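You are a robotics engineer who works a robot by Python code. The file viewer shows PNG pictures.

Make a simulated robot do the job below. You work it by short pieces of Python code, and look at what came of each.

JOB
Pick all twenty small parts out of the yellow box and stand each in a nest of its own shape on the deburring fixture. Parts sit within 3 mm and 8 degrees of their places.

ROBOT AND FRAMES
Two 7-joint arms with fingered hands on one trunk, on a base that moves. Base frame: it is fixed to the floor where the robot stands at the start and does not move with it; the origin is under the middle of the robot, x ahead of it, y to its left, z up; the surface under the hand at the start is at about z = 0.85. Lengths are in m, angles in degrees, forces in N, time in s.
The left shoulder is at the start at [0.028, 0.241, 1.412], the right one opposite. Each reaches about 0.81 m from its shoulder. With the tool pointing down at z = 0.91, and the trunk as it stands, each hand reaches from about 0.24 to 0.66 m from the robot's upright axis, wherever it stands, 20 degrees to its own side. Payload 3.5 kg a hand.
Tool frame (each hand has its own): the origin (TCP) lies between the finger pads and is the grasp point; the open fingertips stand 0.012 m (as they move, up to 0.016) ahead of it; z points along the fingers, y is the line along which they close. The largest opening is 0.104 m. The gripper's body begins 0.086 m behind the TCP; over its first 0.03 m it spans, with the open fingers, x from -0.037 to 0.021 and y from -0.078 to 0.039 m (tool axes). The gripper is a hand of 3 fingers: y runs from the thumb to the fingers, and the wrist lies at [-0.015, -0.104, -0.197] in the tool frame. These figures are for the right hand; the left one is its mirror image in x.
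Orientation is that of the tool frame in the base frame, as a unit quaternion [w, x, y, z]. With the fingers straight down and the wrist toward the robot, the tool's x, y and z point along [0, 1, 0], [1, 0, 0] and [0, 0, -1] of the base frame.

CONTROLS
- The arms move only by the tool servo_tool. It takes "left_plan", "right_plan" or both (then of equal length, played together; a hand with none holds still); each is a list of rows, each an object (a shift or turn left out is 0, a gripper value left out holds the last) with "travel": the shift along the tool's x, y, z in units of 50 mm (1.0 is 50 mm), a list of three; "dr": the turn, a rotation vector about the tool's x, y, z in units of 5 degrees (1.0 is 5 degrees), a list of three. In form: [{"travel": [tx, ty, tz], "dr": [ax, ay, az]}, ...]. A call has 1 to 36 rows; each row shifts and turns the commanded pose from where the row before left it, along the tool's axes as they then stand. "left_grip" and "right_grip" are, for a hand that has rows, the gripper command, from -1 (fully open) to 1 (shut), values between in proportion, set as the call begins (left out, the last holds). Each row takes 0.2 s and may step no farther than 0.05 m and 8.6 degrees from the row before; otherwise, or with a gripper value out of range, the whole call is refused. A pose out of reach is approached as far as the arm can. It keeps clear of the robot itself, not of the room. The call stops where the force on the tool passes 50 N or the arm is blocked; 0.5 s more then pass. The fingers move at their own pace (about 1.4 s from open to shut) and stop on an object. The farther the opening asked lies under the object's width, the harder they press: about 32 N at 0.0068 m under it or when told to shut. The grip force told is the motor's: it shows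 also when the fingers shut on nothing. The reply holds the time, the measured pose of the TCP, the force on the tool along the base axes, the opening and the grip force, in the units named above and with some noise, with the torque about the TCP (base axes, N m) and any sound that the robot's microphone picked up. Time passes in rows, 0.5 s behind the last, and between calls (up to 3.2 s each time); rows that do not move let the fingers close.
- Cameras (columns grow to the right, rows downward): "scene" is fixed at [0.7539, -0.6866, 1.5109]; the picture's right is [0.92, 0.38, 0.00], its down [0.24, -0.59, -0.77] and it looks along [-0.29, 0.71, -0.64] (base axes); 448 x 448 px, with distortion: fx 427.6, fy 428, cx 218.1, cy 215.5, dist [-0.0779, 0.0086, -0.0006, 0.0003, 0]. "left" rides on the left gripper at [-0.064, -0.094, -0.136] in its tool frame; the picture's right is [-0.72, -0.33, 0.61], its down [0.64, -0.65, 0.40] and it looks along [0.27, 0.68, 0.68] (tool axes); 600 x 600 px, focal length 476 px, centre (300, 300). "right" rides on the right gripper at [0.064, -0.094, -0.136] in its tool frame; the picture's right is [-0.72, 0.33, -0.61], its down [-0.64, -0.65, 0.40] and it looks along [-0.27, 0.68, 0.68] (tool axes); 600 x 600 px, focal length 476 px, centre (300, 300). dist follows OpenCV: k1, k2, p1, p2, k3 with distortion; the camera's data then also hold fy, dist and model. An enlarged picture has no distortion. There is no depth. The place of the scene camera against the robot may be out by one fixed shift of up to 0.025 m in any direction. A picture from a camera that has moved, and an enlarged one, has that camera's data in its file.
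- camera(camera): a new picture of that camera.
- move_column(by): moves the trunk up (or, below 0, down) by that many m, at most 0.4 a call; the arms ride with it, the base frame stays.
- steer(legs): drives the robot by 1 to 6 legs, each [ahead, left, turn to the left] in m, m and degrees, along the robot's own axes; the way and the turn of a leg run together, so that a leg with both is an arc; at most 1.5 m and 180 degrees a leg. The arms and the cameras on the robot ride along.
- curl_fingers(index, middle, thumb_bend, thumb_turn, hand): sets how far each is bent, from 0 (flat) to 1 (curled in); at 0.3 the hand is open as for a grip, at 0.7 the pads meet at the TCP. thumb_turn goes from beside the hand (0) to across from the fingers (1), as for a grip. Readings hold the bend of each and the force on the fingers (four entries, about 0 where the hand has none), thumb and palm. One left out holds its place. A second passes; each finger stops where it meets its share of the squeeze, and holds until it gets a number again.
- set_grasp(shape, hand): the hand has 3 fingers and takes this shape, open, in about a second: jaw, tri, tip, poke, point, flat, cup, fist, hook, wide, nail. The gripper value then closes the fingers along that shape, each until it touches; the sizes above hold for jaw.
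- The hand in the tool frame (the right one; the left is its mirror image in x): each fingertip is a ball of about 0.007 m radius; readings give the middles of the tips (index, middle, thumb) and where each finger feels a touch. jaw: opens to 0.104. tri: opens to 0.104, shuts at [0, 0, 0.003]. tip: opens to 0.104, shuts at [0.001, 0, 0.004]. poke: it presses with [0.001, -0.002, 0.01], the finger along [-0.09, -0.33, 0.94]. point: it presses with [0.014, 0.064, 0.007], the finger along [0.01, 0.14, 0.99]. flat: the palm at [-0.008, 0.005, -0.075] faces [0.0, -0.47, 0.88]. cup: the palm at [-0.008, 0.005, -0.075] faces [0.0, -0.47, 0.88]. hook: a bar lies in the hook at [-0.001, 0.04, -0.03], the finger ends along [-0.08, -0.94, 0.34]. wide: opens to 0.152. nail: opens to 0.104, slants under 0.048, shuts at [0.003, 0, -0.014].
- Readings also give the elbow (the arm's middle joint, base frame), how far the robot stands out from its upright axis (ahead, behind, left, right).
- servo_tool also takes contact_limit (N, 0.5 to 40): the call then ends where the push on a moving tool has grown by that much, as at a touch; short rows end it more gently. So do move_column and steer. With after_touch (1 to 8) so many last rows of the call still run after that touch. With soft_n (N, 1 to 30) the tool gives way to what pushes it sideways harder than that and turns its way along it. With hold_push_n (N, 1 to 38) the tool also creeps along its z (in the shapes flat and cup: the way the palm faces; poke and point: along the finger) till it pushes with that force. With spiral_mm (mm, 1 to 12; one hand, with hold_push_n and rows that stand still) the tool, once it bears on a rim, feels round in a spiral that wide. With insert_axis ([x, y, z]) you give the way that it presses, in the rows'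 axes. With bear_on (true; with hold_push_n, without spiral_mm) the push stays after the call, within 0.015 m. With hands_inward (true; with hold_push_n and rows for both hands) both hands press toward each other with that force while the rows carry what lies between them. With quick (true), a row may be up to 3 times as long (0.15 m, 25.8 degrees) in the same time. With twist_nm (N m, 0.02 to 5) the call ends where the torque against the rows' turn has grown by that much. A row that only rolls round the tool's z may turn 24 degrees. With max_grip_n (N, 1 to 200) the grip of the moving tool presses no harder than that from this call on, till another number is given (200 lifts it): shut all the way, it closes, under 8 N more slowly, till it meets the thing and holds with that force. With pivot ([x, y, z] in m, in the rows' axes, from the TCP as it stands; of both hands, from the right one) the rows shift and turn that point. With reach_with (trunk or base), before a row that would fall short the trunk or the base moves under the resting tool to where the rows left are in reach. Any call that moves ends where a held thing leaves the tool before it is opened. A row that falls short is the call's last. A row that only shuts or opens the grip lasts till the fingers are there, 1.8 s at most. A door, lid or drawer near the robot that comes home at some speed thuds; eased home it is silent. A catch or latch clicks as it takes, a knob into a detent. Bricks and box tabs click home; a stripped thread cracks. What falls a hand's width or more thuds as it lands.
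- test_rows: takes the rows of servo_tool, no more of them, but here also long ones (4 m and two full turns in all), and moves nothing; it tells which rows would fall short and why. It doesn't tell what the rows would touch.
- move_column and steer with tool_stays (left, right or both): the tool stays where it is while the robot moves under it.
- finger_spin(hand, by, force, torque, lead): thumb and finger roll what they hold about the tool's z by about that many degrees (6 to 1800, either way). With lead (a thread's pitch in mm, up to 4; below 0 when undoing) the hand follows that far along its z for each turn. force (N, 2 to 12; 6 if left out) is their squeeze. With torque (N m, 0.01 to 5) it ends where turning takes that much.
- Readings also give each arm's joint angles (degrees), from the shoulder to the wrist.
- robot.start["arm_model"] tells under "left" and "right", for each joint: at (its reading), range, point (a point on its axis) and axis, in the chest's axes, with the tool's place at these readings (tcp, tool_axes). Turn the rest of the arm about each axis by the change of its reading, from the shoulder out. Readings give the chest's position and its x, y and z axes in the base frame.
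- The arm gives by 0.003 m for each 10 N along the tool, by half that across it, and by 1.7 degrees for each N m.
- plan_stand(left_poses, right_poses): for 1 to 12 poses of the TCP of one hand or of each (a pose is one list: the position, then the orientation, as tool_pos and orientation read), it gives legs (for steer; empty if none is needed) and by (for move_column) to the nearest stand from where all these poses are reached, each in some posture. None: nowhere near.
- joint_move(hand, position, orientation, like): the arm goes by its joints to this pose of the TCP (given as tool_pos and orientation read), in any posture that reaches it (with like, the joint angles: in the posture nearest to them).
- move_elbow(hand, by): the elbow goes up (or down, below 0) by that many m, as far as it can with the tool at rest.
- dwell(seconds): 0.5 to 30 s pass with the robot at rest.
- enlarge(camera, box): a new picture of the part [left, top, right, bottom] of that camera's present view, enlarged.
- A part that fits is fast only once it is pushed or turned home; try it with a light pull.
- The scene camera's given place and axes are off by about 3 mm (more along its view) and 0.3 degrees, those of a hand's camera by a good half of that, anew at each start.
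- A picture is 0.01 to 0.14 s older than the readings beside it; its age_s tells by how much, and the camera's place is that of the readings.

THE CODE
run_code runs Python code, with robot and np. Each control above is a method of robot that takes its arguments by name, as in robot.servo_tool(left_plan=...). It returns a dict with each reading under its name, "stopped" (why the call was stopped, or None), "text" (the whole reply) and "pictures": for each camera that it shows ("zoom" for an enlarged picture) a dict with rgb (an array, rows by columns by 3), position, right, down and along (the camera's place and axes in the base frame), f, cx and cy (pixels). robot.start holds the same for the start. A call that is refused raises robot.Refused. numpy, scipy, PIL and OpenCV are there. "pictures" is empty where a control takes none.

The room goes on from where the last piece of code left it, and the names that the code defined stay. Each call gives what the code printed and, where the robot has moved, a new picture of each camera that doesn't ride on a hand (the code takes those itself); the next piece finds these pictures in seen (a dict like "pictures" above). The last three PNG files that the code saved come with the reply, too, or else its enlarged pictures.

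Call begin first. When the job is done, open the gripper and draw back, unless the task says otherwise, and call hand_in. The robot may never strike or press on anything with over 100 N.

Request:
begin()

```text
The code runs in /workdir/runs/start0.
t: 0.0
left_tool_pos: [0.4039, 0.0688, 1.1635]
left_orientation: [0.0, 0.708, 0.707, 0.0]
left_wrist_force: [0.8, -0.3, 0.8]
left_ft_torque: [0.03, 0.01, 0.0]
left_width: 0.1035
left_finger_force: 0.0
left_shape: jaw
left_bend: [0.3, 0.3, 0.3, 0.97]
left_finger forces: [0.1, 0.0, 0.2, 0.1, 0.1, 0.0]
left_fingertips: [[-0.0063, 0.0586, 0.0028], [0.0107, 0.0592, 0.0036], [-0.0005, -0.0591, 0.0015]]
left_joint angles: [24.2, -4.4, -32.2, 125.2, -12.2, -115.1, 25.6]
left_elbow: [0.1677, 0.203, 1.1472]
right_tool_pos: [0.473, -0.3136, 1.1624]
right_orientation: [0.0, 0.707, 0.707, -0.001]
right_wrist_force: [0.2, 1.2, -1.4]
right_ft_torque: [-0.02, 0.02, 0.01]
right_width: 0.1033
right_finger_force: 0.1
right_shape: jaw
right_bend: [0.3, 0.3, 0.3, 0.97]
right_finger forces: [0.1, 0.0, 0.1, 0.0, 0.0, 0.0]
right_fingertips: [[0.006, 0.0578, 0.0026], [-0.0109, 0.0589, 0.0042], [-0.0008, -0.0596, 0.002]]
right_joint angles: [28.7, 46.4, -17.3, 116.2, 39.2, -88.2, 30.3]
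right_elbow: [0.1487, -0.4521, 1.2348]
trunk travel left (down, up): [-0.506, 0.248]
robot x, y, heading: [-0.003, -0.0017, 0.1]
stands out: [0.549, 0.24, 0.299, 0.53]
chest position: [0.0073, -0.0005, 1.4113]
chest axes: [[0.9998, 0.0, -0.0211], [0.0, 1.0, 0.0], [0.0211, 0.0, 0.9998]]
at 0 s; pictures: scene
```

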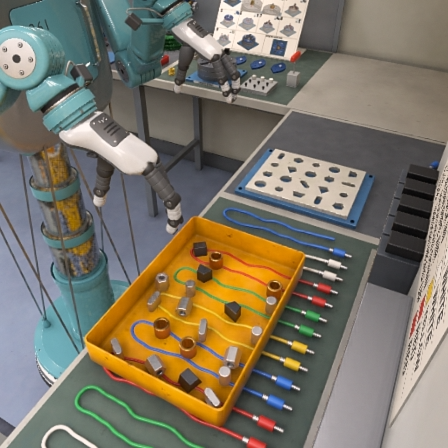

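```python
import time
print(robot.start.keys())
print(robot.start['arm_model'])
print({k:(v if k!='rgb' else v.shape) for k,v in robot.start['pictures']['scene'].items()})
from PIL import Image
r=robot.camera(camera='left'); L=r['pictures']['left']; print(r['text'])
r=robot.camera(camera='right'); R=r['pictures']['right']
Image.fromarray(np.hstack([L['rgb'],R['rgb']])).save('a.png')
z=robot.enlarge(camera='scene',box=[80,205,310,435])['pictures']['zoom']; print({k:(v if k!='rgb' else v.shape) for k,v in z.items()})
Image.fromarray(z['rgb']).save('b.png')
z=robot.enlarge(camera='scene',box=[230,115,380,265])['pictures']['zoom']
Image.fromarray(z['rgb']).save('c.png')
```

```text
dict_keys(['stopped', 'text', 't', 'left_tool_pos', 'left_orientation', 'left_wrist_force', 'left_ft_torque', 'left_width', 'left_finger_force', 'left_shape', 'left_bend', 'left_finger forces', 'left_fingertips', 'left_joint angles', 'left_elbow', 'right_tool_pos', 'right_orientation', 'right_wrist_force', 'right_ft_torque', 'right_width', 'right_finger_force', 'right_shape', 'right_bend', 'right_finger forces', 'right_fingertips', 'right_joint angles', 'right_elbow', 'trunk travel left (down, up)', 'robot x, y, heading', 'stands out', 'chest position', 'chest axes', 'pictures', 'arm_model'])
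{'left': {'at': [24.24, -4.35, -32.25, 125.23, -12.19, -115.07, 25.56], 'range': [[-66.0, 170.0], [-23.0, 147.0], [-147.0, 147.0], [2.0, 144.0], [-164.0, 164.0], [-115.0, 115.0], [-172.0, 172.0]], 'point': [[0.02, 0.1735, 0.0], [0.02, 0.2405, 0.0], [0.057, 0.2337, -0.0823], [0.1651, 0.2023, -0.2632], [0.2211, 0.1569, -0.2035], [0.2931, 0.0829, -0.0448], [0.3271, 0.083, -0.088]], 'axis': [[0.0, -1.0, 0.0], [0.9119, 0.0, 0.4105], [-0.4093, 0.0759, 0.9092], [-0.5129, -0.8433, -0.1605], [-0.3802, 0.3908, -0.8383], [-0.3389, -0.9022, -0.2669], [-0.6184, -0.0002, 0.7859]], 'slides': [False, False, False, False, False, False, False], 'tcp': [0.4016, 0.0679, -0.2398], 'tool_axes': [[-0.0002, 1.0, 0.0001], [0.9998, 0.0002, 0.0209], [0.0209, 0.0001, -0.9998]]}, 'right': {'at': [28.69, 46.36, -17.34, 116.24, 39.21, -88.2, 30.26], 'range': [[-66.0, 170.0], [-23.0, 147.0], [-147.0, 147.0], [2.0, 144.0], [-164.0, 164.0], [-115.0, 115.0], [-172.0, 172.0]], 'point': [[0.02, -0.1735, 0.0], [0.02, -0.2405, 0.0], [0.05, -0.306, -0.0548], [0.147, -0.4529, -0.1749], [0.2296, -0.424, -0.1417], [0.3616, -0.3285, -0.0454], [0.3957, -0.3285, -0.0886]], 'axis': [[0.0, -1.0, 0.0], [-0.8772, 0.0, -0.48], [0.3313, -0.7236, -0.6055], [-0.0701, -0.6588, 0.749], [0.6975, 0.5044, 0.5089], [0.3965, -0.8633, 0.3122], [0.6185, -0.0001, -0.7858]], 'slides': [False, False, False, False, False, False, False], 'tcp': [0.4702, -0.3134, -0.2404], 'tool_axes': [[-0.0007, 1.0, -0.0006], [0.9998, 0.0007, 0.0211], [0.0211, -0.0006, -0.9998]]}}
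{'position': array([ 0.7539, -0.6866,  1.5109]), 'right': array([0.9248, 0.3804, 0.    ]), 'down': array([ 0.2415, -0.5873, -0.7725]), 'along': array([-0.2938,  0.7144, -0.6351]), 'f': 427.6, 'cx': 218.1, 'cy': 215.5, 'fy': 428.0, 'dist': array([-0.0779,  0.0086, -0.0006,  0.0003,  0.    ]), 'model': 'radial', 'age_s': 0.08, 'rgb': (448, 448, 3)}
taken
{'position': array([ 0.7539, -0.6866,  1.5109]), 'right': array([0.9248, 0.3804, 0.    ]), 'down': array([ 0.2415, -0.5873, -0.7725]), 'along': array([-0.2938,  0.7144, -0.6351]), 'f': 809.4, 'cx': 269.5, 'cy': 19.8, 'age_s': 0.08, 'rgb': (448, 448, 3)}
at 0 s; pictures: a.png, b.png, c.png
```

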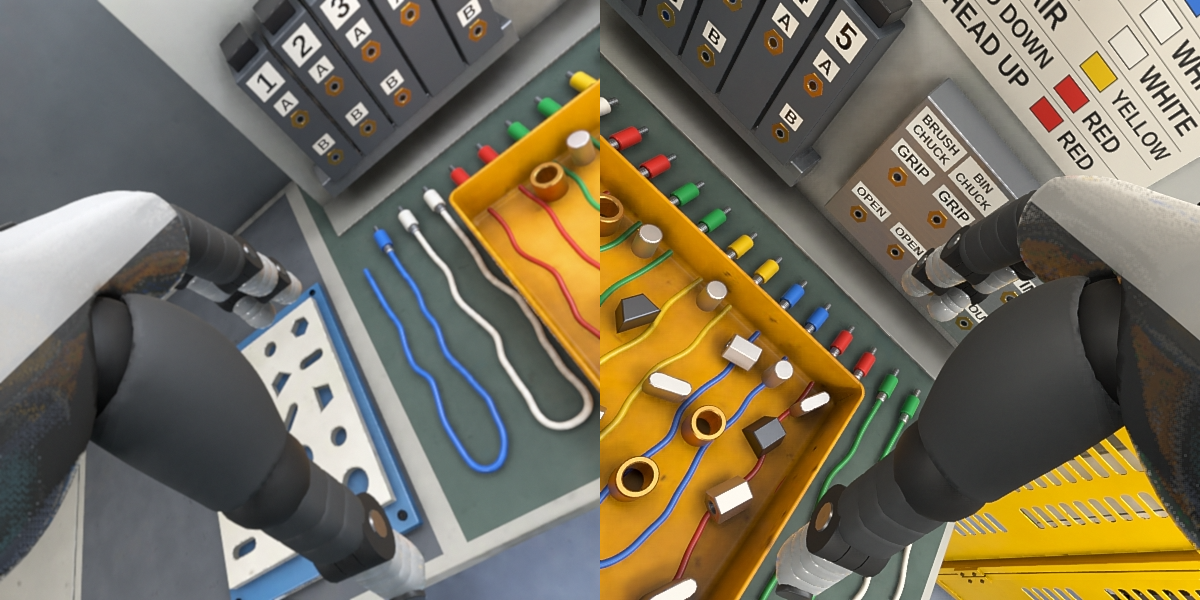

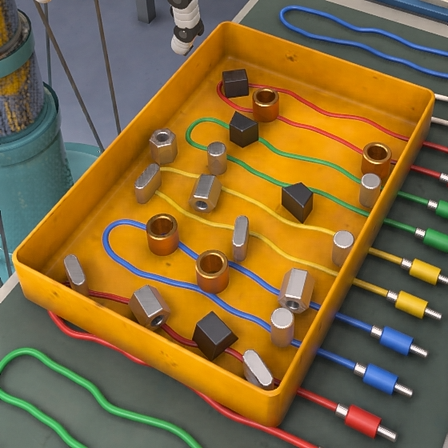

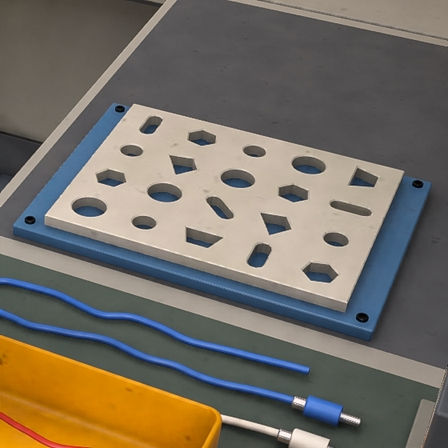

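```python
ims=[]
for box in ([140,230,215,305],[215,265,290,340],[100,300,175,375],[175,335,250,410]):
    z=robot.enlarge(camera='scene',box=box)['pictures']['zoom']; ims.append(z['rgb'])
Image.fromarray(np.vstack([np.hstack(ims[:2]),np.hstack(ims[2:])])).save('a.png')
z=robot.enlarge(camera='right',box=[0,300,250,550])['pictures']['zoom']
print({k:(v if k!='rgb' else v.shape) for k,v in z.items()})
Image.fromarray(z['rgb']).save('b.png')
print({k:(v if k!='rgb' else v.shape) for k,v in R.items()})
print({k:(v if k!='rgb' else v.shape) for k,v in L.items()})
```

```text
{'position': array([ 0.3784, -0.2491,  1.2969]), 'right': array([ 0.327 , -0.7185,  0.6139]), 'down': array([-0.6528, -0.6414, -0.403 ]), 'along': array([ 0.6834, -0.2688, -0.6788]), 'f': 1143.4, 'cx': 720.0, 'cy': 0.0, 'age_s': 0.091, 'rgb': (600, 600, 3)}
{'position': array([ 0.3784, -0.2491,  1.2969]), 'right': array([ 0.327 , -0.7185,  0.6139]), 'down': array([-0.6528, -0.6414, -0.403 ]), 'along': array([ 0.6834, -0.2688, -0.6788]), 'f': 476.4, 'cx': 300.0, 'cy': 300.0, 'age_s': 0.091, 'rgb': (600, 600, 3)}
{'position': array([0.3104, 0.0046, 1.2991]), 'right': array([-0.3262, -0.7192, -0.6135]), 'down': array([-0.652 ,  0.641 , -0.4049]), 'along': array([ 0.6844,  0.2679, -0.678 ]), 'f': 476.4, 'cx': 300.0, 'cy': 300.0, 'age_s': 0.088, 'rgb': (600, 600, 3)}
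at 0 s; pictures: a.png, b.png
```

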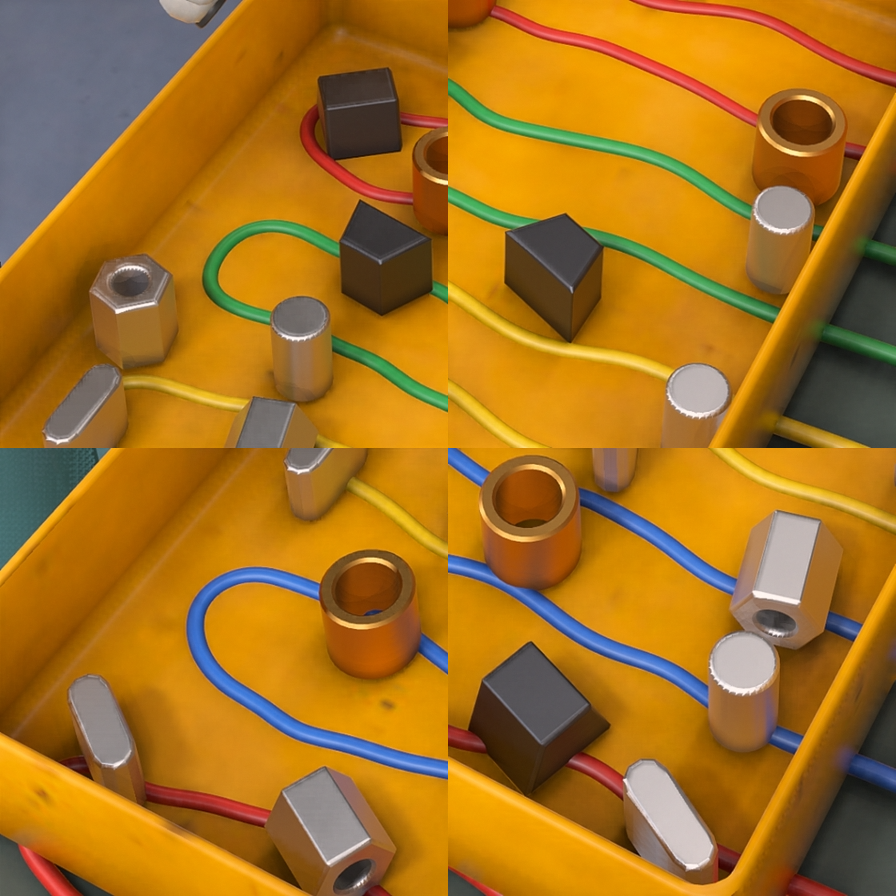

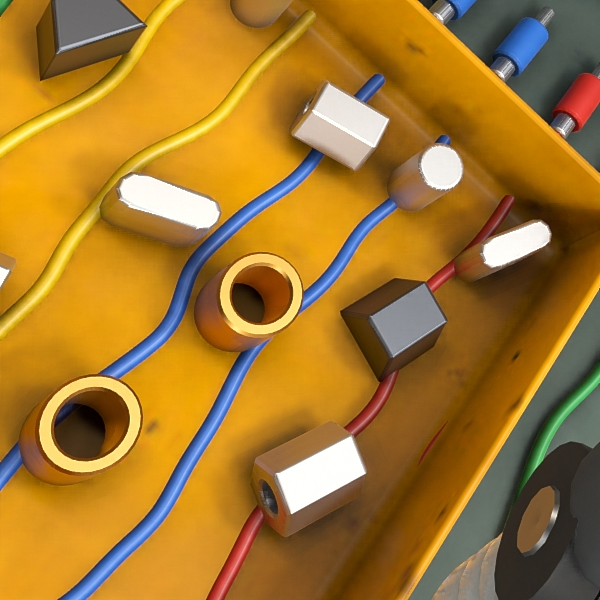

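```python
import cv2, pickle
from scipy.spatial.transform import Rotation as Rot, Slerp
np.set_printoptions(precision=4,suppress=True,linewidth=160)
S={'last':robot.start}
def q2R(q): return Rot.from_quat([q[1],q[2],q[3],q[0]]).as_matrix()
def R2q(R):
    q=Rot.from_matrix(R).as_quat(); return [q[3],q[0],q[1],q[2]]
def upd(r):
    if 'right_tool_pos' in r: S['last']=r
    return r
def pose(h):
    r=S['last']; return np.array(r[h+'_tool_pos']), q2R(r[h+'_orientation'])
def Rz(a): return Rot.from_euler('z',a,degrees=True).as_matrix()
def Rx(a): return Rot.from_euler('x',a,degrees=True).as_matrix()
def Ry(a): return Rot.from_euler('y',a,degrees=True).as_matrix()
R0=np.array([[0,1,0],[1,0,0],[0,0,-1.]]).T
def ray(P,u,v):
    if 'dist' in P and P['dist'] is not None:
        K=np.array([[P['f'],0,P['cx']],[0,P.get('fy',P['f']),P['cy']],[0,0,1]])
        x,y=cv2.undistortPoints(np.array([[[u,v]]],float),K,np.array(P['dist']))[0,0]
    else:
        x=(u-P['cx'])/P['f']; y=(v-P['cy'])/P['f']
    d=np.array(P['along'])+x*np.array(P['right'])+y*np.array(P['down'])
    return d/np.linalg.norm(d)
def hit(P,u,v,z):
    d=ray(P,u,v); o=np.array(P['position']); return o+d*(z-o[2])/d[2]
def proj(P,X):
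    X=np.atleast_2d(X)-np.array(P['position'])
    x=X@P['right'];y=X@P['down'];z=X@P['along']
    x=x/z;y=y/z
    if 'dist' in P and P['dist'] is not None:
        k1,k2,p1,p2,k3=P['dist']; r2=x*x+y*y; s=1+k1*r2+k2*r2*r2+k3*r2**3
        x,y=x*s+2*p1*x*y+p2*(r2+2*x*x), y*s+p1*(r2+2*y*y)+2*p2*x*y
    return np.stack([P['cx']+P['f']*x,P['cy']+P.get('fy',P['f'])*y],1)
def tri(obs):
    A=np.zeros((3,3));b=np.zeros(3)
    for P,u,v in obs:
        d=ray(P,u,v);M=np.eye(3)-np.outer(d,d);A+=M;b+=M@np.array(P['position'])
    X=np.linalg.solve(A,b)
    return X,[float(np.linalg.norm(np.cross(X-P['position'],ray(P,u,v)))) for P,u,v in obs]
SC=robot.start['pictures']['scene']
for n,(u,v) in dict(b1=(195,217),b2=(305,254),b3=(220,415),b4=(85,341)).items(): print(n,hit(SC,u,v,0.89))
for n,(u,v) in dict(f1=(274,150),f2=(366,172),f3=(347,217),f4=(245,186)).items(): print(n,hit(SC,u,v,0.87))
print(tri([(SC,305,254),(L,453,195)]))
print(tri([(SC,220,415),(R,263,392)]))
print(tri([(SC,188,343),(R,108,422)]))
print(tri([(SC,275,285),(L,547,174),(R,7,207)]))
print(tri([(SC,353,222),(L,312,292)]))
```

```text
b1 [ 0.4201 -0.0132  0.89  ]
b2 [ 0.6805 -0.0357  0.89  ]
b3 [ 0.6454 -0.4155  0.89  ]
b4 [ 0.3849 -0.3857  0.89  ]
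f1 [0.4938 0.3735 0.87  ]
f2 [0.759  0.3597 0.87  ]
f3 [0.7416 0.1451 0.87  ]
f4 [0.476  0.1713 0.87  ]
(array([ 0.6805, -0.0476,  0.8993]), [0.0018830974981156382, 0.0018830974981154805])
(array([ 0.6456, -0.4176,  0.8936]), [0.0006274463879727024, 0.0006274463879727618])
(array([ 0.54  , -0.3081,  0.867 ]), [0.0013301957473104333, 0.0013301957473104624])
(array([ 0.6422, -0.1239,  0.8728]), [0.002028907538523651, 0.00370241268359944, 0.004024836995464348])
(array([0.7586, 0.16  , 0.8496]), [0.0014017907220826903, 0.0014017907220828616])
at 0 s; pictures: none, as the robot has not moved
```

```python
def rows_between(p0,Ra,p1,Rb,step=0.04,astep=7.0,nmin=1):
    rv=Rot.from_matrix(Ra.T@Rb).as_rotvec()
    n=max(nmin,int(np.ceil(np.linalg.norm(p1-p0)/step)),int(np.ceil(np.degrees(np.linalg.norm(rv))/astep)))
    rows=[];Rc=Ra.copy()
    for i in range(n):
        rows.append({'travel':[float(x) for x in Rc.T@(p1-p0)/n/0.05],'dr':[float(x) for x in np.degrees(rv)/n/5]})
        Rc=Rc@Rot.from_rotvec(rv/n).as_matrix()
    return rows
def test(h,p1,Rb):
    p0,Ra=pose(h)
    rows=rows_between(p0,Ra,np.array(p1,float),Rb,step=0.1,astep=20)
    return robot.test_rows(**{h+'_plan':rows})
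ps=[]
for i in range(6):
    r=upd(robot.dwell(seconds=0.5)); ps.append(list(r['right_tool_pos'])+list(r['right_orientation'])+list(r['robot x, y, heading']))
print(np.array(ps))
for i in range(3):
    P=robot.camera(camera='right')['pictures']['right']; print(repr(P['position'].tolist()),P['along'].tolist())
p,Rr=pose('right')
CAMR={'right':Rr.T@np.array([P['right'],P['down'],P['along']]).T}
CAMP={'right':Rr.T@(P['position']-p)}
P=robot.camera(camera='left')['pictures']['left'];p,Rr=pose('left')
CAMR['left']=Rr.T@np.array([P['right'],P['down'],P['along']]).T; CAMP['left']=Rr.T@(P['position']-p)
print(CAMR,CAMP)
q0=R2q(R0)
print(robot.plan_stand(right_poses=[[0.42,-0.38,0.87]+q0,[0.64,-0.39,0.87]+q0,[0.66,-0.06,0.87]+q0,[0.45,-0.05,0.87]+q0,[0.51,0.35,0.89]+q0,[0.73,0.34,0.89]+q0,[0.72,0.17,0.89]+q0])['text'])
print(robot.plan_stand(left_poses=[[0.42,-0.38,0.87]+q0,[0.64,-0.39,0.87]+q0,[0.66,-0.06,0.87]+q0,[0.45,-0.05,0.87]+q0,[0.51,0.35,0.89]+q0,[0.73,0.34,0.89]+q0,[0.72,0.17,0.89]+q0])['text'])
print(robot.plan_stand(right_poses=[[0.42,-0.38,0.87]+q0,[0.64,-0.39,0.87]+q0,[0.66,-0.06,0.87]+q0,[0.45,-0.05,0.87]+q0])['text'])
print(robot.plan_stand(right_poses=[[0.51,0.35,0.89]+q0,[0.73,0.34,0.89]+q0,[0.72,0.17,0.89]+q0])['text'])
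```

```text
[[ 0.473  -0.3136  1.1624  0.      0.707   0.707  -0.001  -0.003  -0.0017  0.1   ]
 [ 0.473  -0.3136  1.1624  0.      0.707   0.707  -0.001  -0.003  -0.0017  0.1   ]
 [ 0.473  -0.3136  1.1624  0.      0.707   0.707  -0.001  -0.003  -0.0017  0.1   ]
 [ 0.473  -0.3136  1.1624  0.      0.707   0.707  -0.001  -0.003  -0.0017  0.1   ]
 [ 0.473  -0.3136  1.1624  0.      0.707   0.707  -0.001  -0.003  -0.0017  0.1   ]
 [ 0.473  -0.3136  1.1624  0.      0.707   0.707  -0.001  -0.003  -0.0017  0.1   ]]
[0.3784, -0.2491, 1.2969] [0.6834, -0.2688, -0.6788]
[0.3784, -0.2491, 1.2969] [0.6834, -0.2688, -0.6788]
[0.3784, -0.2491, 1.2969] [0.6834, -0.2688, -0.6788]
{'right': array([[-0.7194, -0.6409, -0.2678],
       [ 0.3261, -0.6522,  0.6844],
       [-0.6133,  0.4048,  0.6782]]), 'left': array([[-0.7197,  0.6401,  0.2689],
       [-0.3251, -0.653 ,  0.684 ],
       [ 0.6134,  0.4049,  0.678 ]])} {'right': array([ 0.0643, -0.0948, -0.1345]), 'left': array([-0.0643, -0.0934, -0.1356])}
legs: [[0.075, 0.075, 0.0], [0.0, 0.0, 60.0]]
by: -0.1
legs: [[0.075, -0.075, 0.0], [0.0, 0.0, -60.0]]
by: -0.1
legs: [[0.075, 0.0, 0.0]]
by: -0.2
legs: [[0.075, 0.225, 0.0], [0.0, 0.0, 15.0]]
by: -0.4
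at 3 s; pictures: scene
```

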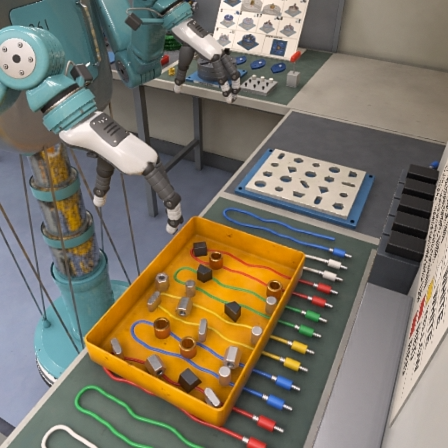

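```python
from scipy.optimize import least_squares
AM=robot.start['arm_model']
def rodr(a,t):
    a=np.asarray(a,float);a=a/np.linalg.norm(a);K=np.array([[0,-a[2],a[1]],[a[2],0,-a[0]],[-a[1],a[0],0]])
    return np.eye(3)+np.sin(t)*K+(1-np.cos(t))*K@K
def fk(h,q,full=False):
    m=AM[h];Rc=np.eye(3);t=np.zeros(3);pts=[];axs=[]
    for i in range(7):
        pi=np.array(m['point'][i]);pts.append(Rc@pi+t);axs.append(Rc@np.array(m['axis'][i]))
        Ri=rodr(m['axis'][i],np.radians(q[i]-m['at'][i]))
        t=t+Rc@(pi-Ri@pi);Rc=Rc@Ri
    p=Rc@np.array(m['tcp'])+t;R_=Rc@np.array(m['tool_axes']).T
    return (p,R_,np.array(pts),np.array(axs)) if full else (p,R_)
def chest():
    r=S['last'];return np.array(r['chest position']),np.array(r['chest axes']).T
for h in('left','right'):
    cp,cR=chest();p,R_=fk(h,S['last'][h+'_joint angles']);print(cp+cR@p,pose(h)[0])
def lookR(h,along,yaw=0):
    a=R0@CAMR[h][:,2];b=np.array(along,float);b/=np.linalg.norm(b)
    ax=np.cross(a,b);Rr=rodr(ax,np.arccos(np.clip(a@b,-1,1)))@R0
    return rodr(b,np.radians(-yaw))@Rr
def campose(h,cpos,along,yaw=0):
    R_=lookR(h,along,yaw);return np.array(cpos)-R_@CAMP[h],R_
for yaw in(0,45,90,-45):
  for al in([0,0,-1],[0.3,0,-1]):
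    c=np.array([0.53,-0.22,0.85])-np.array(al)*0.38
    p,R_=campose('right',c,al,yaw);print(yaw,al,p,R_[:,2],test('right',p,R_)['text'])
```

```text
[0.4036 0.0674 1.1628] [0.4039 0.0688 1.1635]
[ 0.4725 -0.3145  1.1612] [ 0.473  -0.3136  1.1624]
0 [0, 0, -1] [ 0.4993 -0.2352  1.0567] [-0.6843  0.2678 -0.6782] every row is in reach
right fingertips at the last pose, as now bent (base frame): [[0.54, -0.222, 1.016], [0.538, -0.238, 1.01], [0.455, -0.241, 1.095]]
0 [0.3, 0, -1] [ 0.4371 -0.2365  1.0554] [-0.4713  0.2373 -0.8495] every row is in reach
right fingertips at the last pose, as now bent (base frame): [[0.487, -0.222, 1.028], [0.487, -0.238, 1.022], [0.384, -0.244, 1.08]]
45 [0, 0, -1] [ 0.519  -0.2525  1.0567] [-0.6733 -0.2945 -0.6782] right hand would fall short: row 4 (row 4: the arm is stretched; short by 0.012 m and 6.0 degrees; the last pose is in reach with the trunk moved by -0.1 m; with reach_with the robot looks for a place from which the rows are in reach)
right fingertips at the last pose, as now bent (base frame): [[0.538, -0.214, 1.016], [0.548, -0.227, 1.01], [0.492, -0.287, 1.095]]
45 [0.3, 0, -1] [ 0.4567 -0.2529  1.0613] [-0.4369 -0.324  -0.8392] every row is in reach
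right fingertips at the last pose, as now bent (base frame): [[0.485, -0.214, 1.028], [0.497, -0.226, 1.025], [0.421, -0.289, 1.091]]
90 [0, 0, -1] [ 0.5452 -0.2507  1.0567] [-0.2678 -0.6843 -0.6782] right hand would fall short: row 5 (row 5: the arm is stretched; short by 0.021 m and 15.0 degrees; the last pose is in reach with the trunk moved by -0.15 m; with reach_with the robot looks for a place from which the rows are in reach)
right fingertips at the last pose, as now bent (base frame): [[0.532, -0.21, 1.016], [0.548, -0.212, 1.01], [0.551, -0.294, 1.095]]
90 [0.3, 0, -1] [ 0.4816 -0.25    1.0688] [-0.0324 -0.6955 -0.7178] every row is in reach
right fingertips at the last pose, as now bent (base frame): [[0.479, -0.21, 1.026], [0.496, -0.211, 1.025], [0.478, -0.293, 1.108]]
-45 [0, 0, -1] [ 0.4975 -0.209   1.0567] [-0.2945  0.6733 -0.6782] every row is in reach
right fingertips at the last pose, as now bent (base frame): [[0.535, -0.228, 1.016], [0.522, -0.238, 1.01], [0.462, -0.182, 1.095]]
-45 [0.3, 0, -1] [ 0.4343 -0.2105  1.0546] [-0.1154  0.6596 -0.7427] every row is in reach
right fingertips at the last pose, as now bent (base frame): [[0.482, -0.228, 1.027], [0.473, -0.238, 1.018], [0.388, -0.185, 1.081]]
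at 3 s; pictures: scene
```

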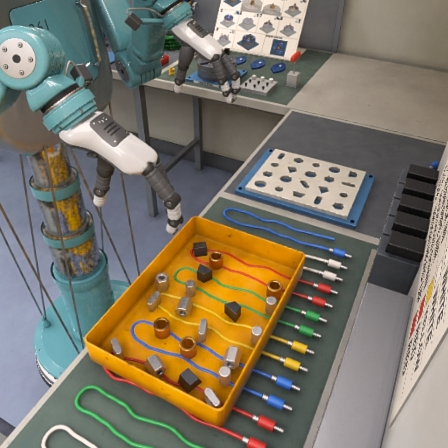

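```python
def servo(**k):
    r=upd(robot.servo_tool(**k))
    if r['stopped']: print('STOPPED:',r['stopped'])
    return r
def move(h,p1,Rb=None,step=0.04,astep=7.0,nmin=1,hold=0,**k):
    p0,Ra=pose(h)
    if Rb is None: Rb=Ra
    rows=rows_between(p0,Ra,np.array(p1,float),Rb,step,astep,nmin)+[{'travel':[0,0,0]}]*hold
    while rows:
        r=servo(**{h+'_plan':rows[:36]},**k); rows=rows[36:]
        if r['stopped']: break
    return r
def perr(h,p1,Rb):
    p,R_=pose(h);return (p-np.array(p1))*1000,np.degrees(Rot.from_matrix(R_@Rb.T).as_rotvec())
SHOTS={}
def meta(P):
    return P
def shot(h,name=None,box=None):
    if box is None: P=robot.camera(camera=h)['pictures'][h]
    else: P=robot.enlarge(camera=h,box=[int(b) for b in box])['pictures']['zoom']
    P=dict(P);P['h']=h;P['box']=box
    if h!='scene': P['tool']=pose(h)
    if name: SHOTS[name]=P
    return P
def mosaic(h,name=None,n=3,region=(0,0,600,600)):
    # stitched enlarged picture
    x0,y0,x1,y1=region;w=(x1-x0)//n;tiles=[]
    for j in range(n):
        tiles.append([shot(h,None,[x0+i*w,y0+j*w,x0+(i+1)*w,y0+(j+1)*w]) for i in range(n)])
    P=dict(tiles[0][0]);P['rgb']=np.vstack([np.hstack([t['rgb'] for t in row]) for row in tiles]);P['box']=region
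    P['tilec']=[[(t['cx'],t['cy'],t['f']) for t in row] for row in tiles]
    if name: SHOTS[name]=P
    return P
def save(im,n='a.png'):
    if isinstance(im,dict): im=im['rgb']
    Image.fromarray(np.ascontiguousarray(im)).save(n)
r=upd(robot.set_grasp(shape='flat',hand='right'))
p,R_=campose('right',[0.53,-0.22,1.25],[0,0,-1],0)
r=move('right',p,R_,hold=2);print(r['text']);print(perr('right',p,R_))
P=shot('right');save(P)
```

```text
t: 6.0
left_tool_pos: [0.4035, 0.0685, 1.1637]
left_orientation: [0.0, 0.708, 0.707, 0.0]
left_wrist_force: [-0.3, 0.1, 0.6]
left_mean force: [0.23, 0.22, 0.16]
left_ft_torque: [-0.02, 0.01, 0.02]
left_width: 0.1035
left_finger_force: 0.2
left_shape: jaw
left_bend: [0.3, 0.3, 0.3, 0.97]
left_finger forces: [0.1, 0.1, 0.0, 0.1, 0.0, 0.0]
left_fingertips: [[-0.0063, 0.0586, 0.0028], [0.0107, 0.0592, 0.0036], [-0.0005, -0.0591, 0.0015]]
left_joint angles: [24.2, -4.3, -32.3, 125.2, -12.2, -115.1, 25.6]
left_elbow: [0.1677, 0.203, 1.1472]
right_tool_pos: [0.4988, -0.234, 1.0767]
right_orientation: [-0.368, 0.646, 0.649, -0.161]
right_wrist_force: [-0.7, 0.7, 0.8]
right_mean force: [0.41, 0.05, 0.07]
right_ft_torque: [0.01, -0.03, 0.0]
right_width: 0.0
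right_finger_force: 0.2
right_shape: flat
right_bend: [0.02, 0.01, 0.7, 0.0]
right_finger forces: [0.0, 0.0, 0.1, 0.0, 0.0, 0.0]
right_fingertips: [[0.0106, 0.0926, -0.0194], [-0.0104, 0.1026, -0.0159], [0.042, 0.0564, -0.0471]]
right_joint angles: [56.4, 20.3, -29.6, 49.5, 53.0, -101.0, 15.2]
right_elbow: [0.275, -0.3319, 1.2674]
right joints allow a turn about the tool's z of: [60.0, -30.0]
trunk travel left (down, up): [-0.506, 0.248]
robot x, y, heading: [-0.003, -0.0017, 0.1]
stands out: [0.601, 0.24, 0.298, 0.401]
chest position: [0.0069, -0.0008, 1.4113]
chest axes: [[0.9998, 0.0, -0.0208], [0.0, 1.0, 0.0002], [0.0208, -0.0002, 0.9998]]
(array([-0.504 ,  1.1978, -0.0186]), array([0.1154, 0.0342, 0.2238]))
at 6 s; pictures: scene, a.png
```

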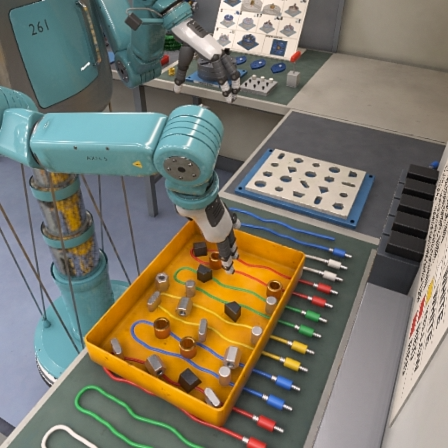

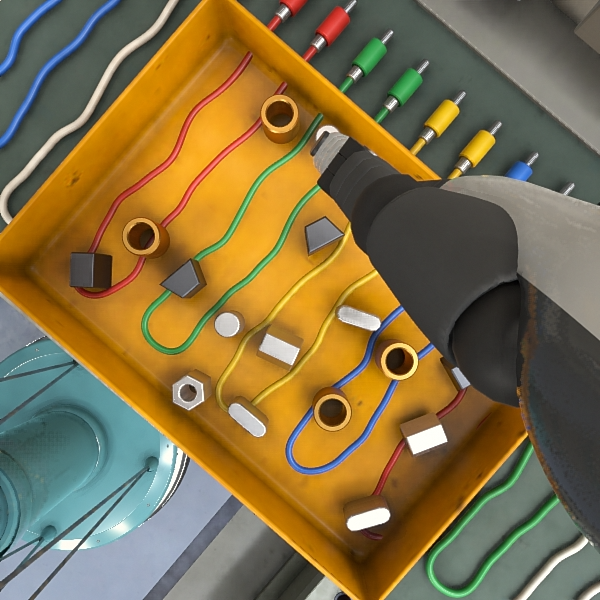

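```python
r=upd(robot.set_grasp(shape='wide',hand='right'))
P=shot('right');save(P,'a.png')
t=time.time();M=mosaic('right','box0',n=3);print(time.time()-t,M['tilec']);save(M,'b.png')
```

```text
7.844622373580933 [[(900.0, 900.0, 1429.2), (300.0, 900.0, 1429.2), (-300.0, 900.0, 1429.2)], [(900.0, 300.0, 1429.2), (300.0, 300.0, 1429.2), (-300.0, 300.0, 1429.2)], [(900.0, -300.0, 1429.2), (300.0, -300.0, 1429.2), (-300.0, -300.0, 1429.2)]]
at 7 s; pictures: scene, a.png, b.png
```

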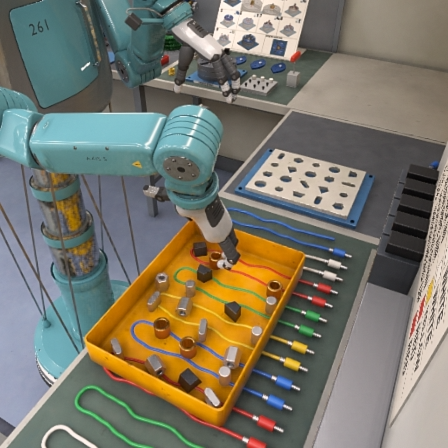

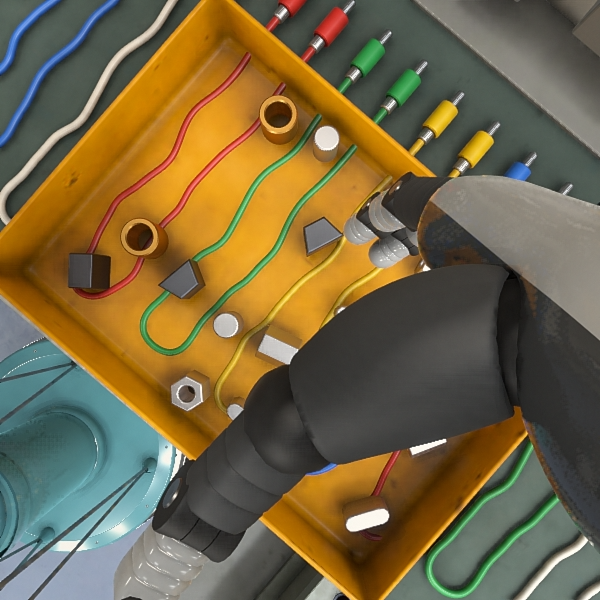

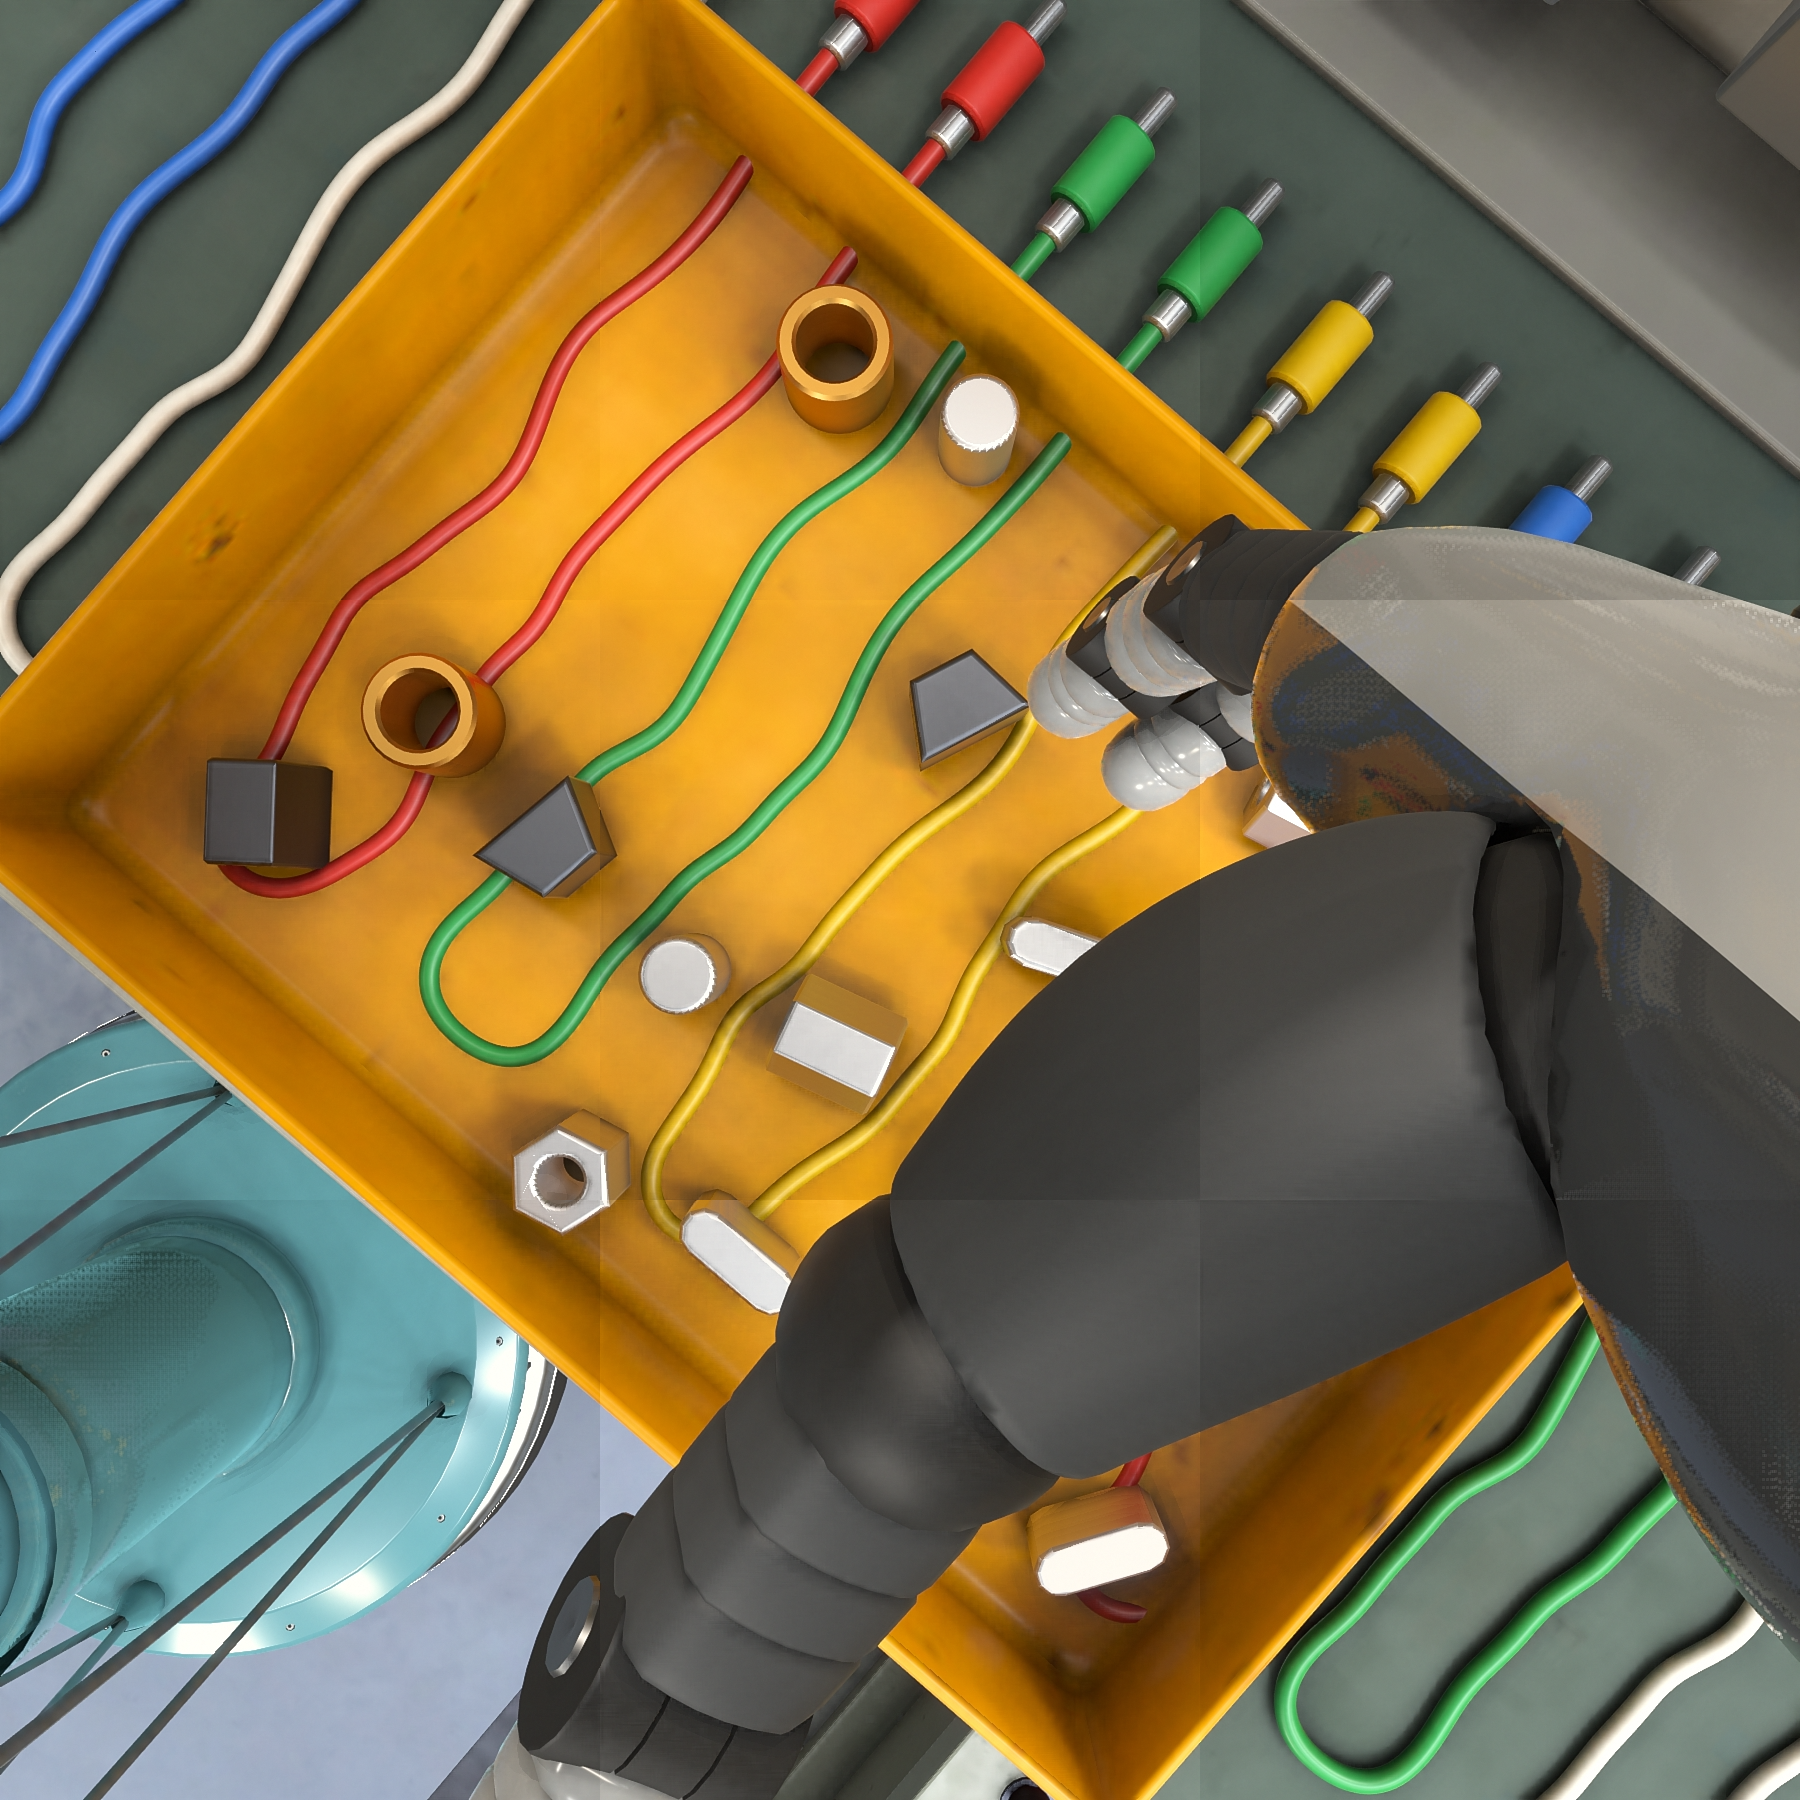

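```python
r=upd(robot.set_grasp(shape='flat',hand='right'))
r=upd(robot.dwell(seconds=1))
M=mosaic('right','box0',n=3)
views=[('box1',[0.56,-0.36,1.22],[0,0,-1],-20),('box2',[0.40,-0.34,1.20],[0.45,0.1,-1],20),('box3',[0.50,-0.10,1.22],[0.25,-0.35,-1],0)]
for n,c,al,yaw in views:
    p,R_=campose('right',c,al,yaw);tx=test('right',p,R_)['text'];print(n,p,tx[:200])
    if tx.startswith('every'):
        r=move('right',p,R_,hold=4);print(perr('right',p,R_))
        M=mosaic('right',n,n=3)
        save(cv2.resize(M['rgb'],(1200,1200),interpolation=cv2.INTER_AREA),n+'.png')
```

```text
box1 [ 0.526  -0.3638  1.0467] right hand would fall short: row 2 (row 2: the arm is stretched; short by 0.02 m and 3.0 degrees; the last pose is in reach with the trunk moved by -0.05 m; with reach_with the robot looks for a place
box2 [ 0.4521 -0.3507  1.0316] every row is in reach
right fingertips at the last pose, as now bent (base frame): [[0.535, -0.297, 1.025], [0.55, -0.314, 1.011], [0.499, -0.29, 1.064]]
(array([-0.7109, -0.7596,  0.9303]), array([-0.0815,  0.1181,  0.0286]))
box3 [ 0.5082 -0.1686  1.0574] every row is in reach
right fingertips at the last pose, as now bent (base frame): [[0.606, -0.173, 1.033], [0.607, -0.197, 1.024], [0.586, -0.141, 1.071]]
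(array([ 0.6519,  0.1074, -0.5434]), array([-0.0724, -0.1797, -0.0634]))
at 13 s; pictures: scene, box2.png, box3.png
```

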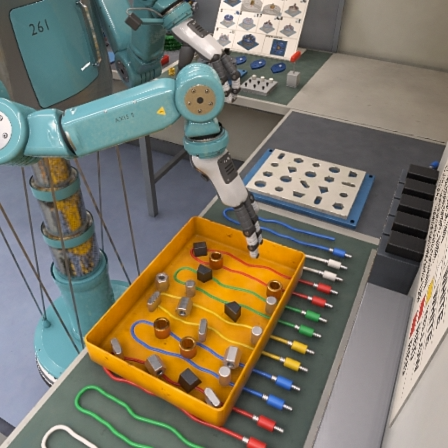

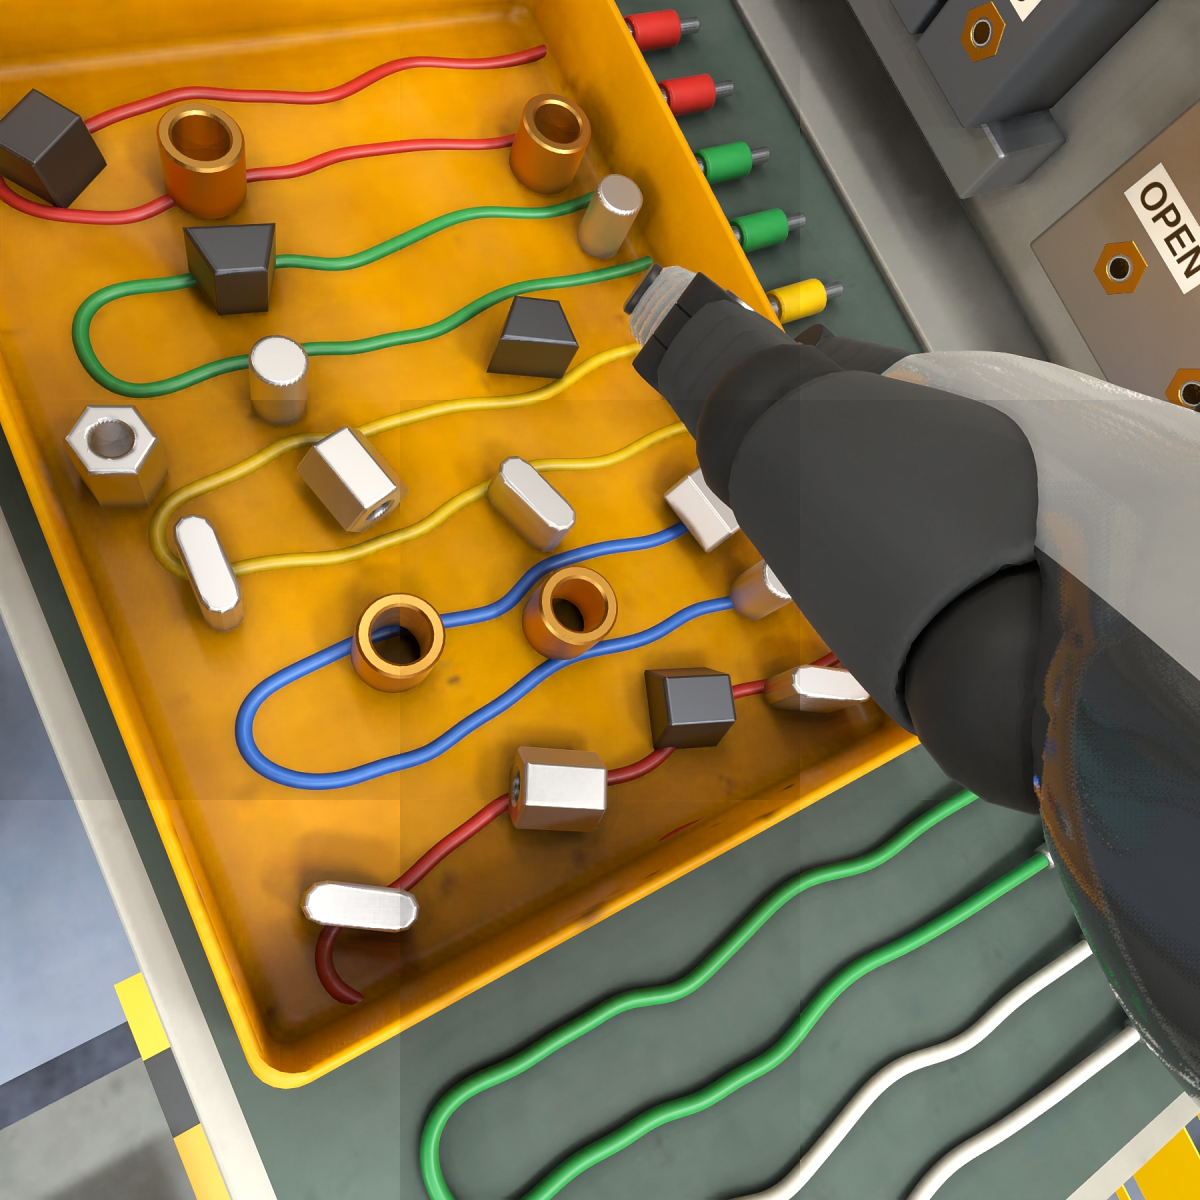

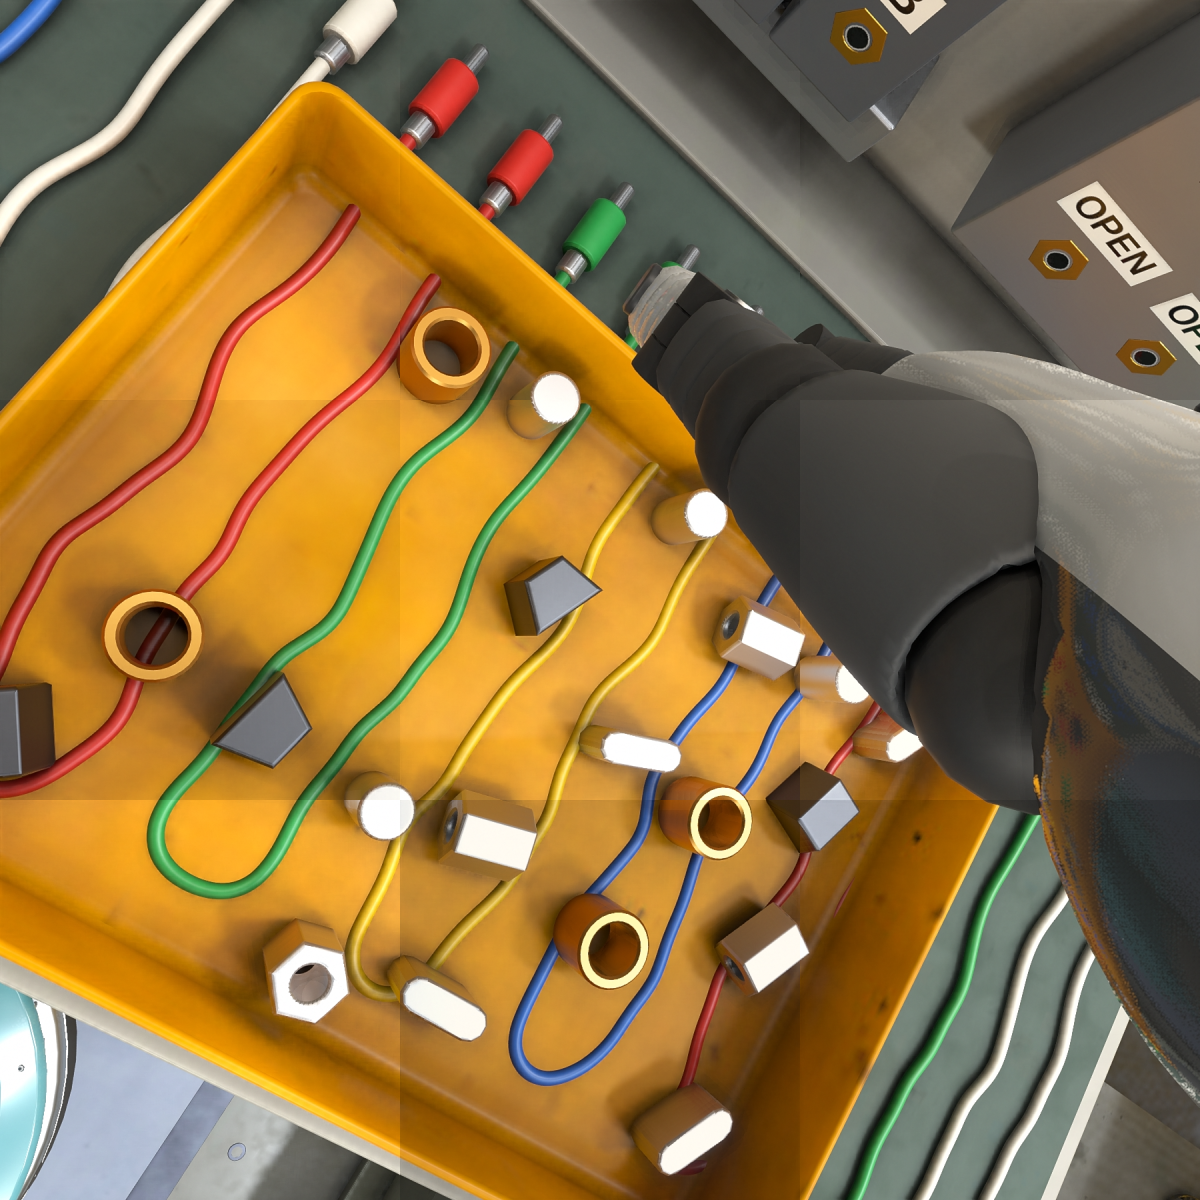

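```python
r=upd(robot.set_grasp(shape='flat',hand='left'))
views=[('fix0',[0.50,0.28,1.20],[0.25,0.0,-1],0),('fix1',[0.48,0.40,1.18],[0.35,-0.3,-1],0),('fix2',[0.48,0.16,1.18],[0.35,0.45,-1],0)]
for n,c,al,yaw in views:
    p,R_=campose('left',c,al,yaw);tx=test('left',p,R_)['text'];print(n,p,tx[:200])
    if tx.startswith('every'):
        r=move('left',p,R_,hold=4);print(perr('left',p,R_))
        M=mosaic('left',n,n=3)
        save(cv2.resize(M['rgb'],(1200,1200),interpolation=cv2.INTER_AREA),n+'.png')
```

```text
fix0 [0.5111 0.2961 1.0243] every row is in reach
left fingertips at the last pose, as now bent (base frame): [[0.599, 0.277, 0.999], [0.605, 0.296, 0.984], [0.58, 0.254, 1.049]]
(array([-1.6583, -2.4601, -0.7984]), array([-0.0175,  0.0591,  0.1906]))
fix1 [0.5079 0.3706 1.0079] left hand would fall short: row 1 (row 1: the arm is stretched; short by 0.009 m and 2.0 degrees; the last pose is in reach with the trunk moved by -0.15 m; with reach_with the robot looks for a place
fix2 [0.4997 0.2402 1.0237] every row is in reach
left fingertips at the last pose, as now bent (base frame): [[0.6, 0.249, 1.01], [0.602, 0.273, 1.003], [0.578, 0.214, 1.044]]
(array([1.6829, 1.6896, 1.6971]), array([ 0.1075, -0.28  , -0.0825]))
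at 18 s; pictures: scene, fix0.png, fix2.png
```

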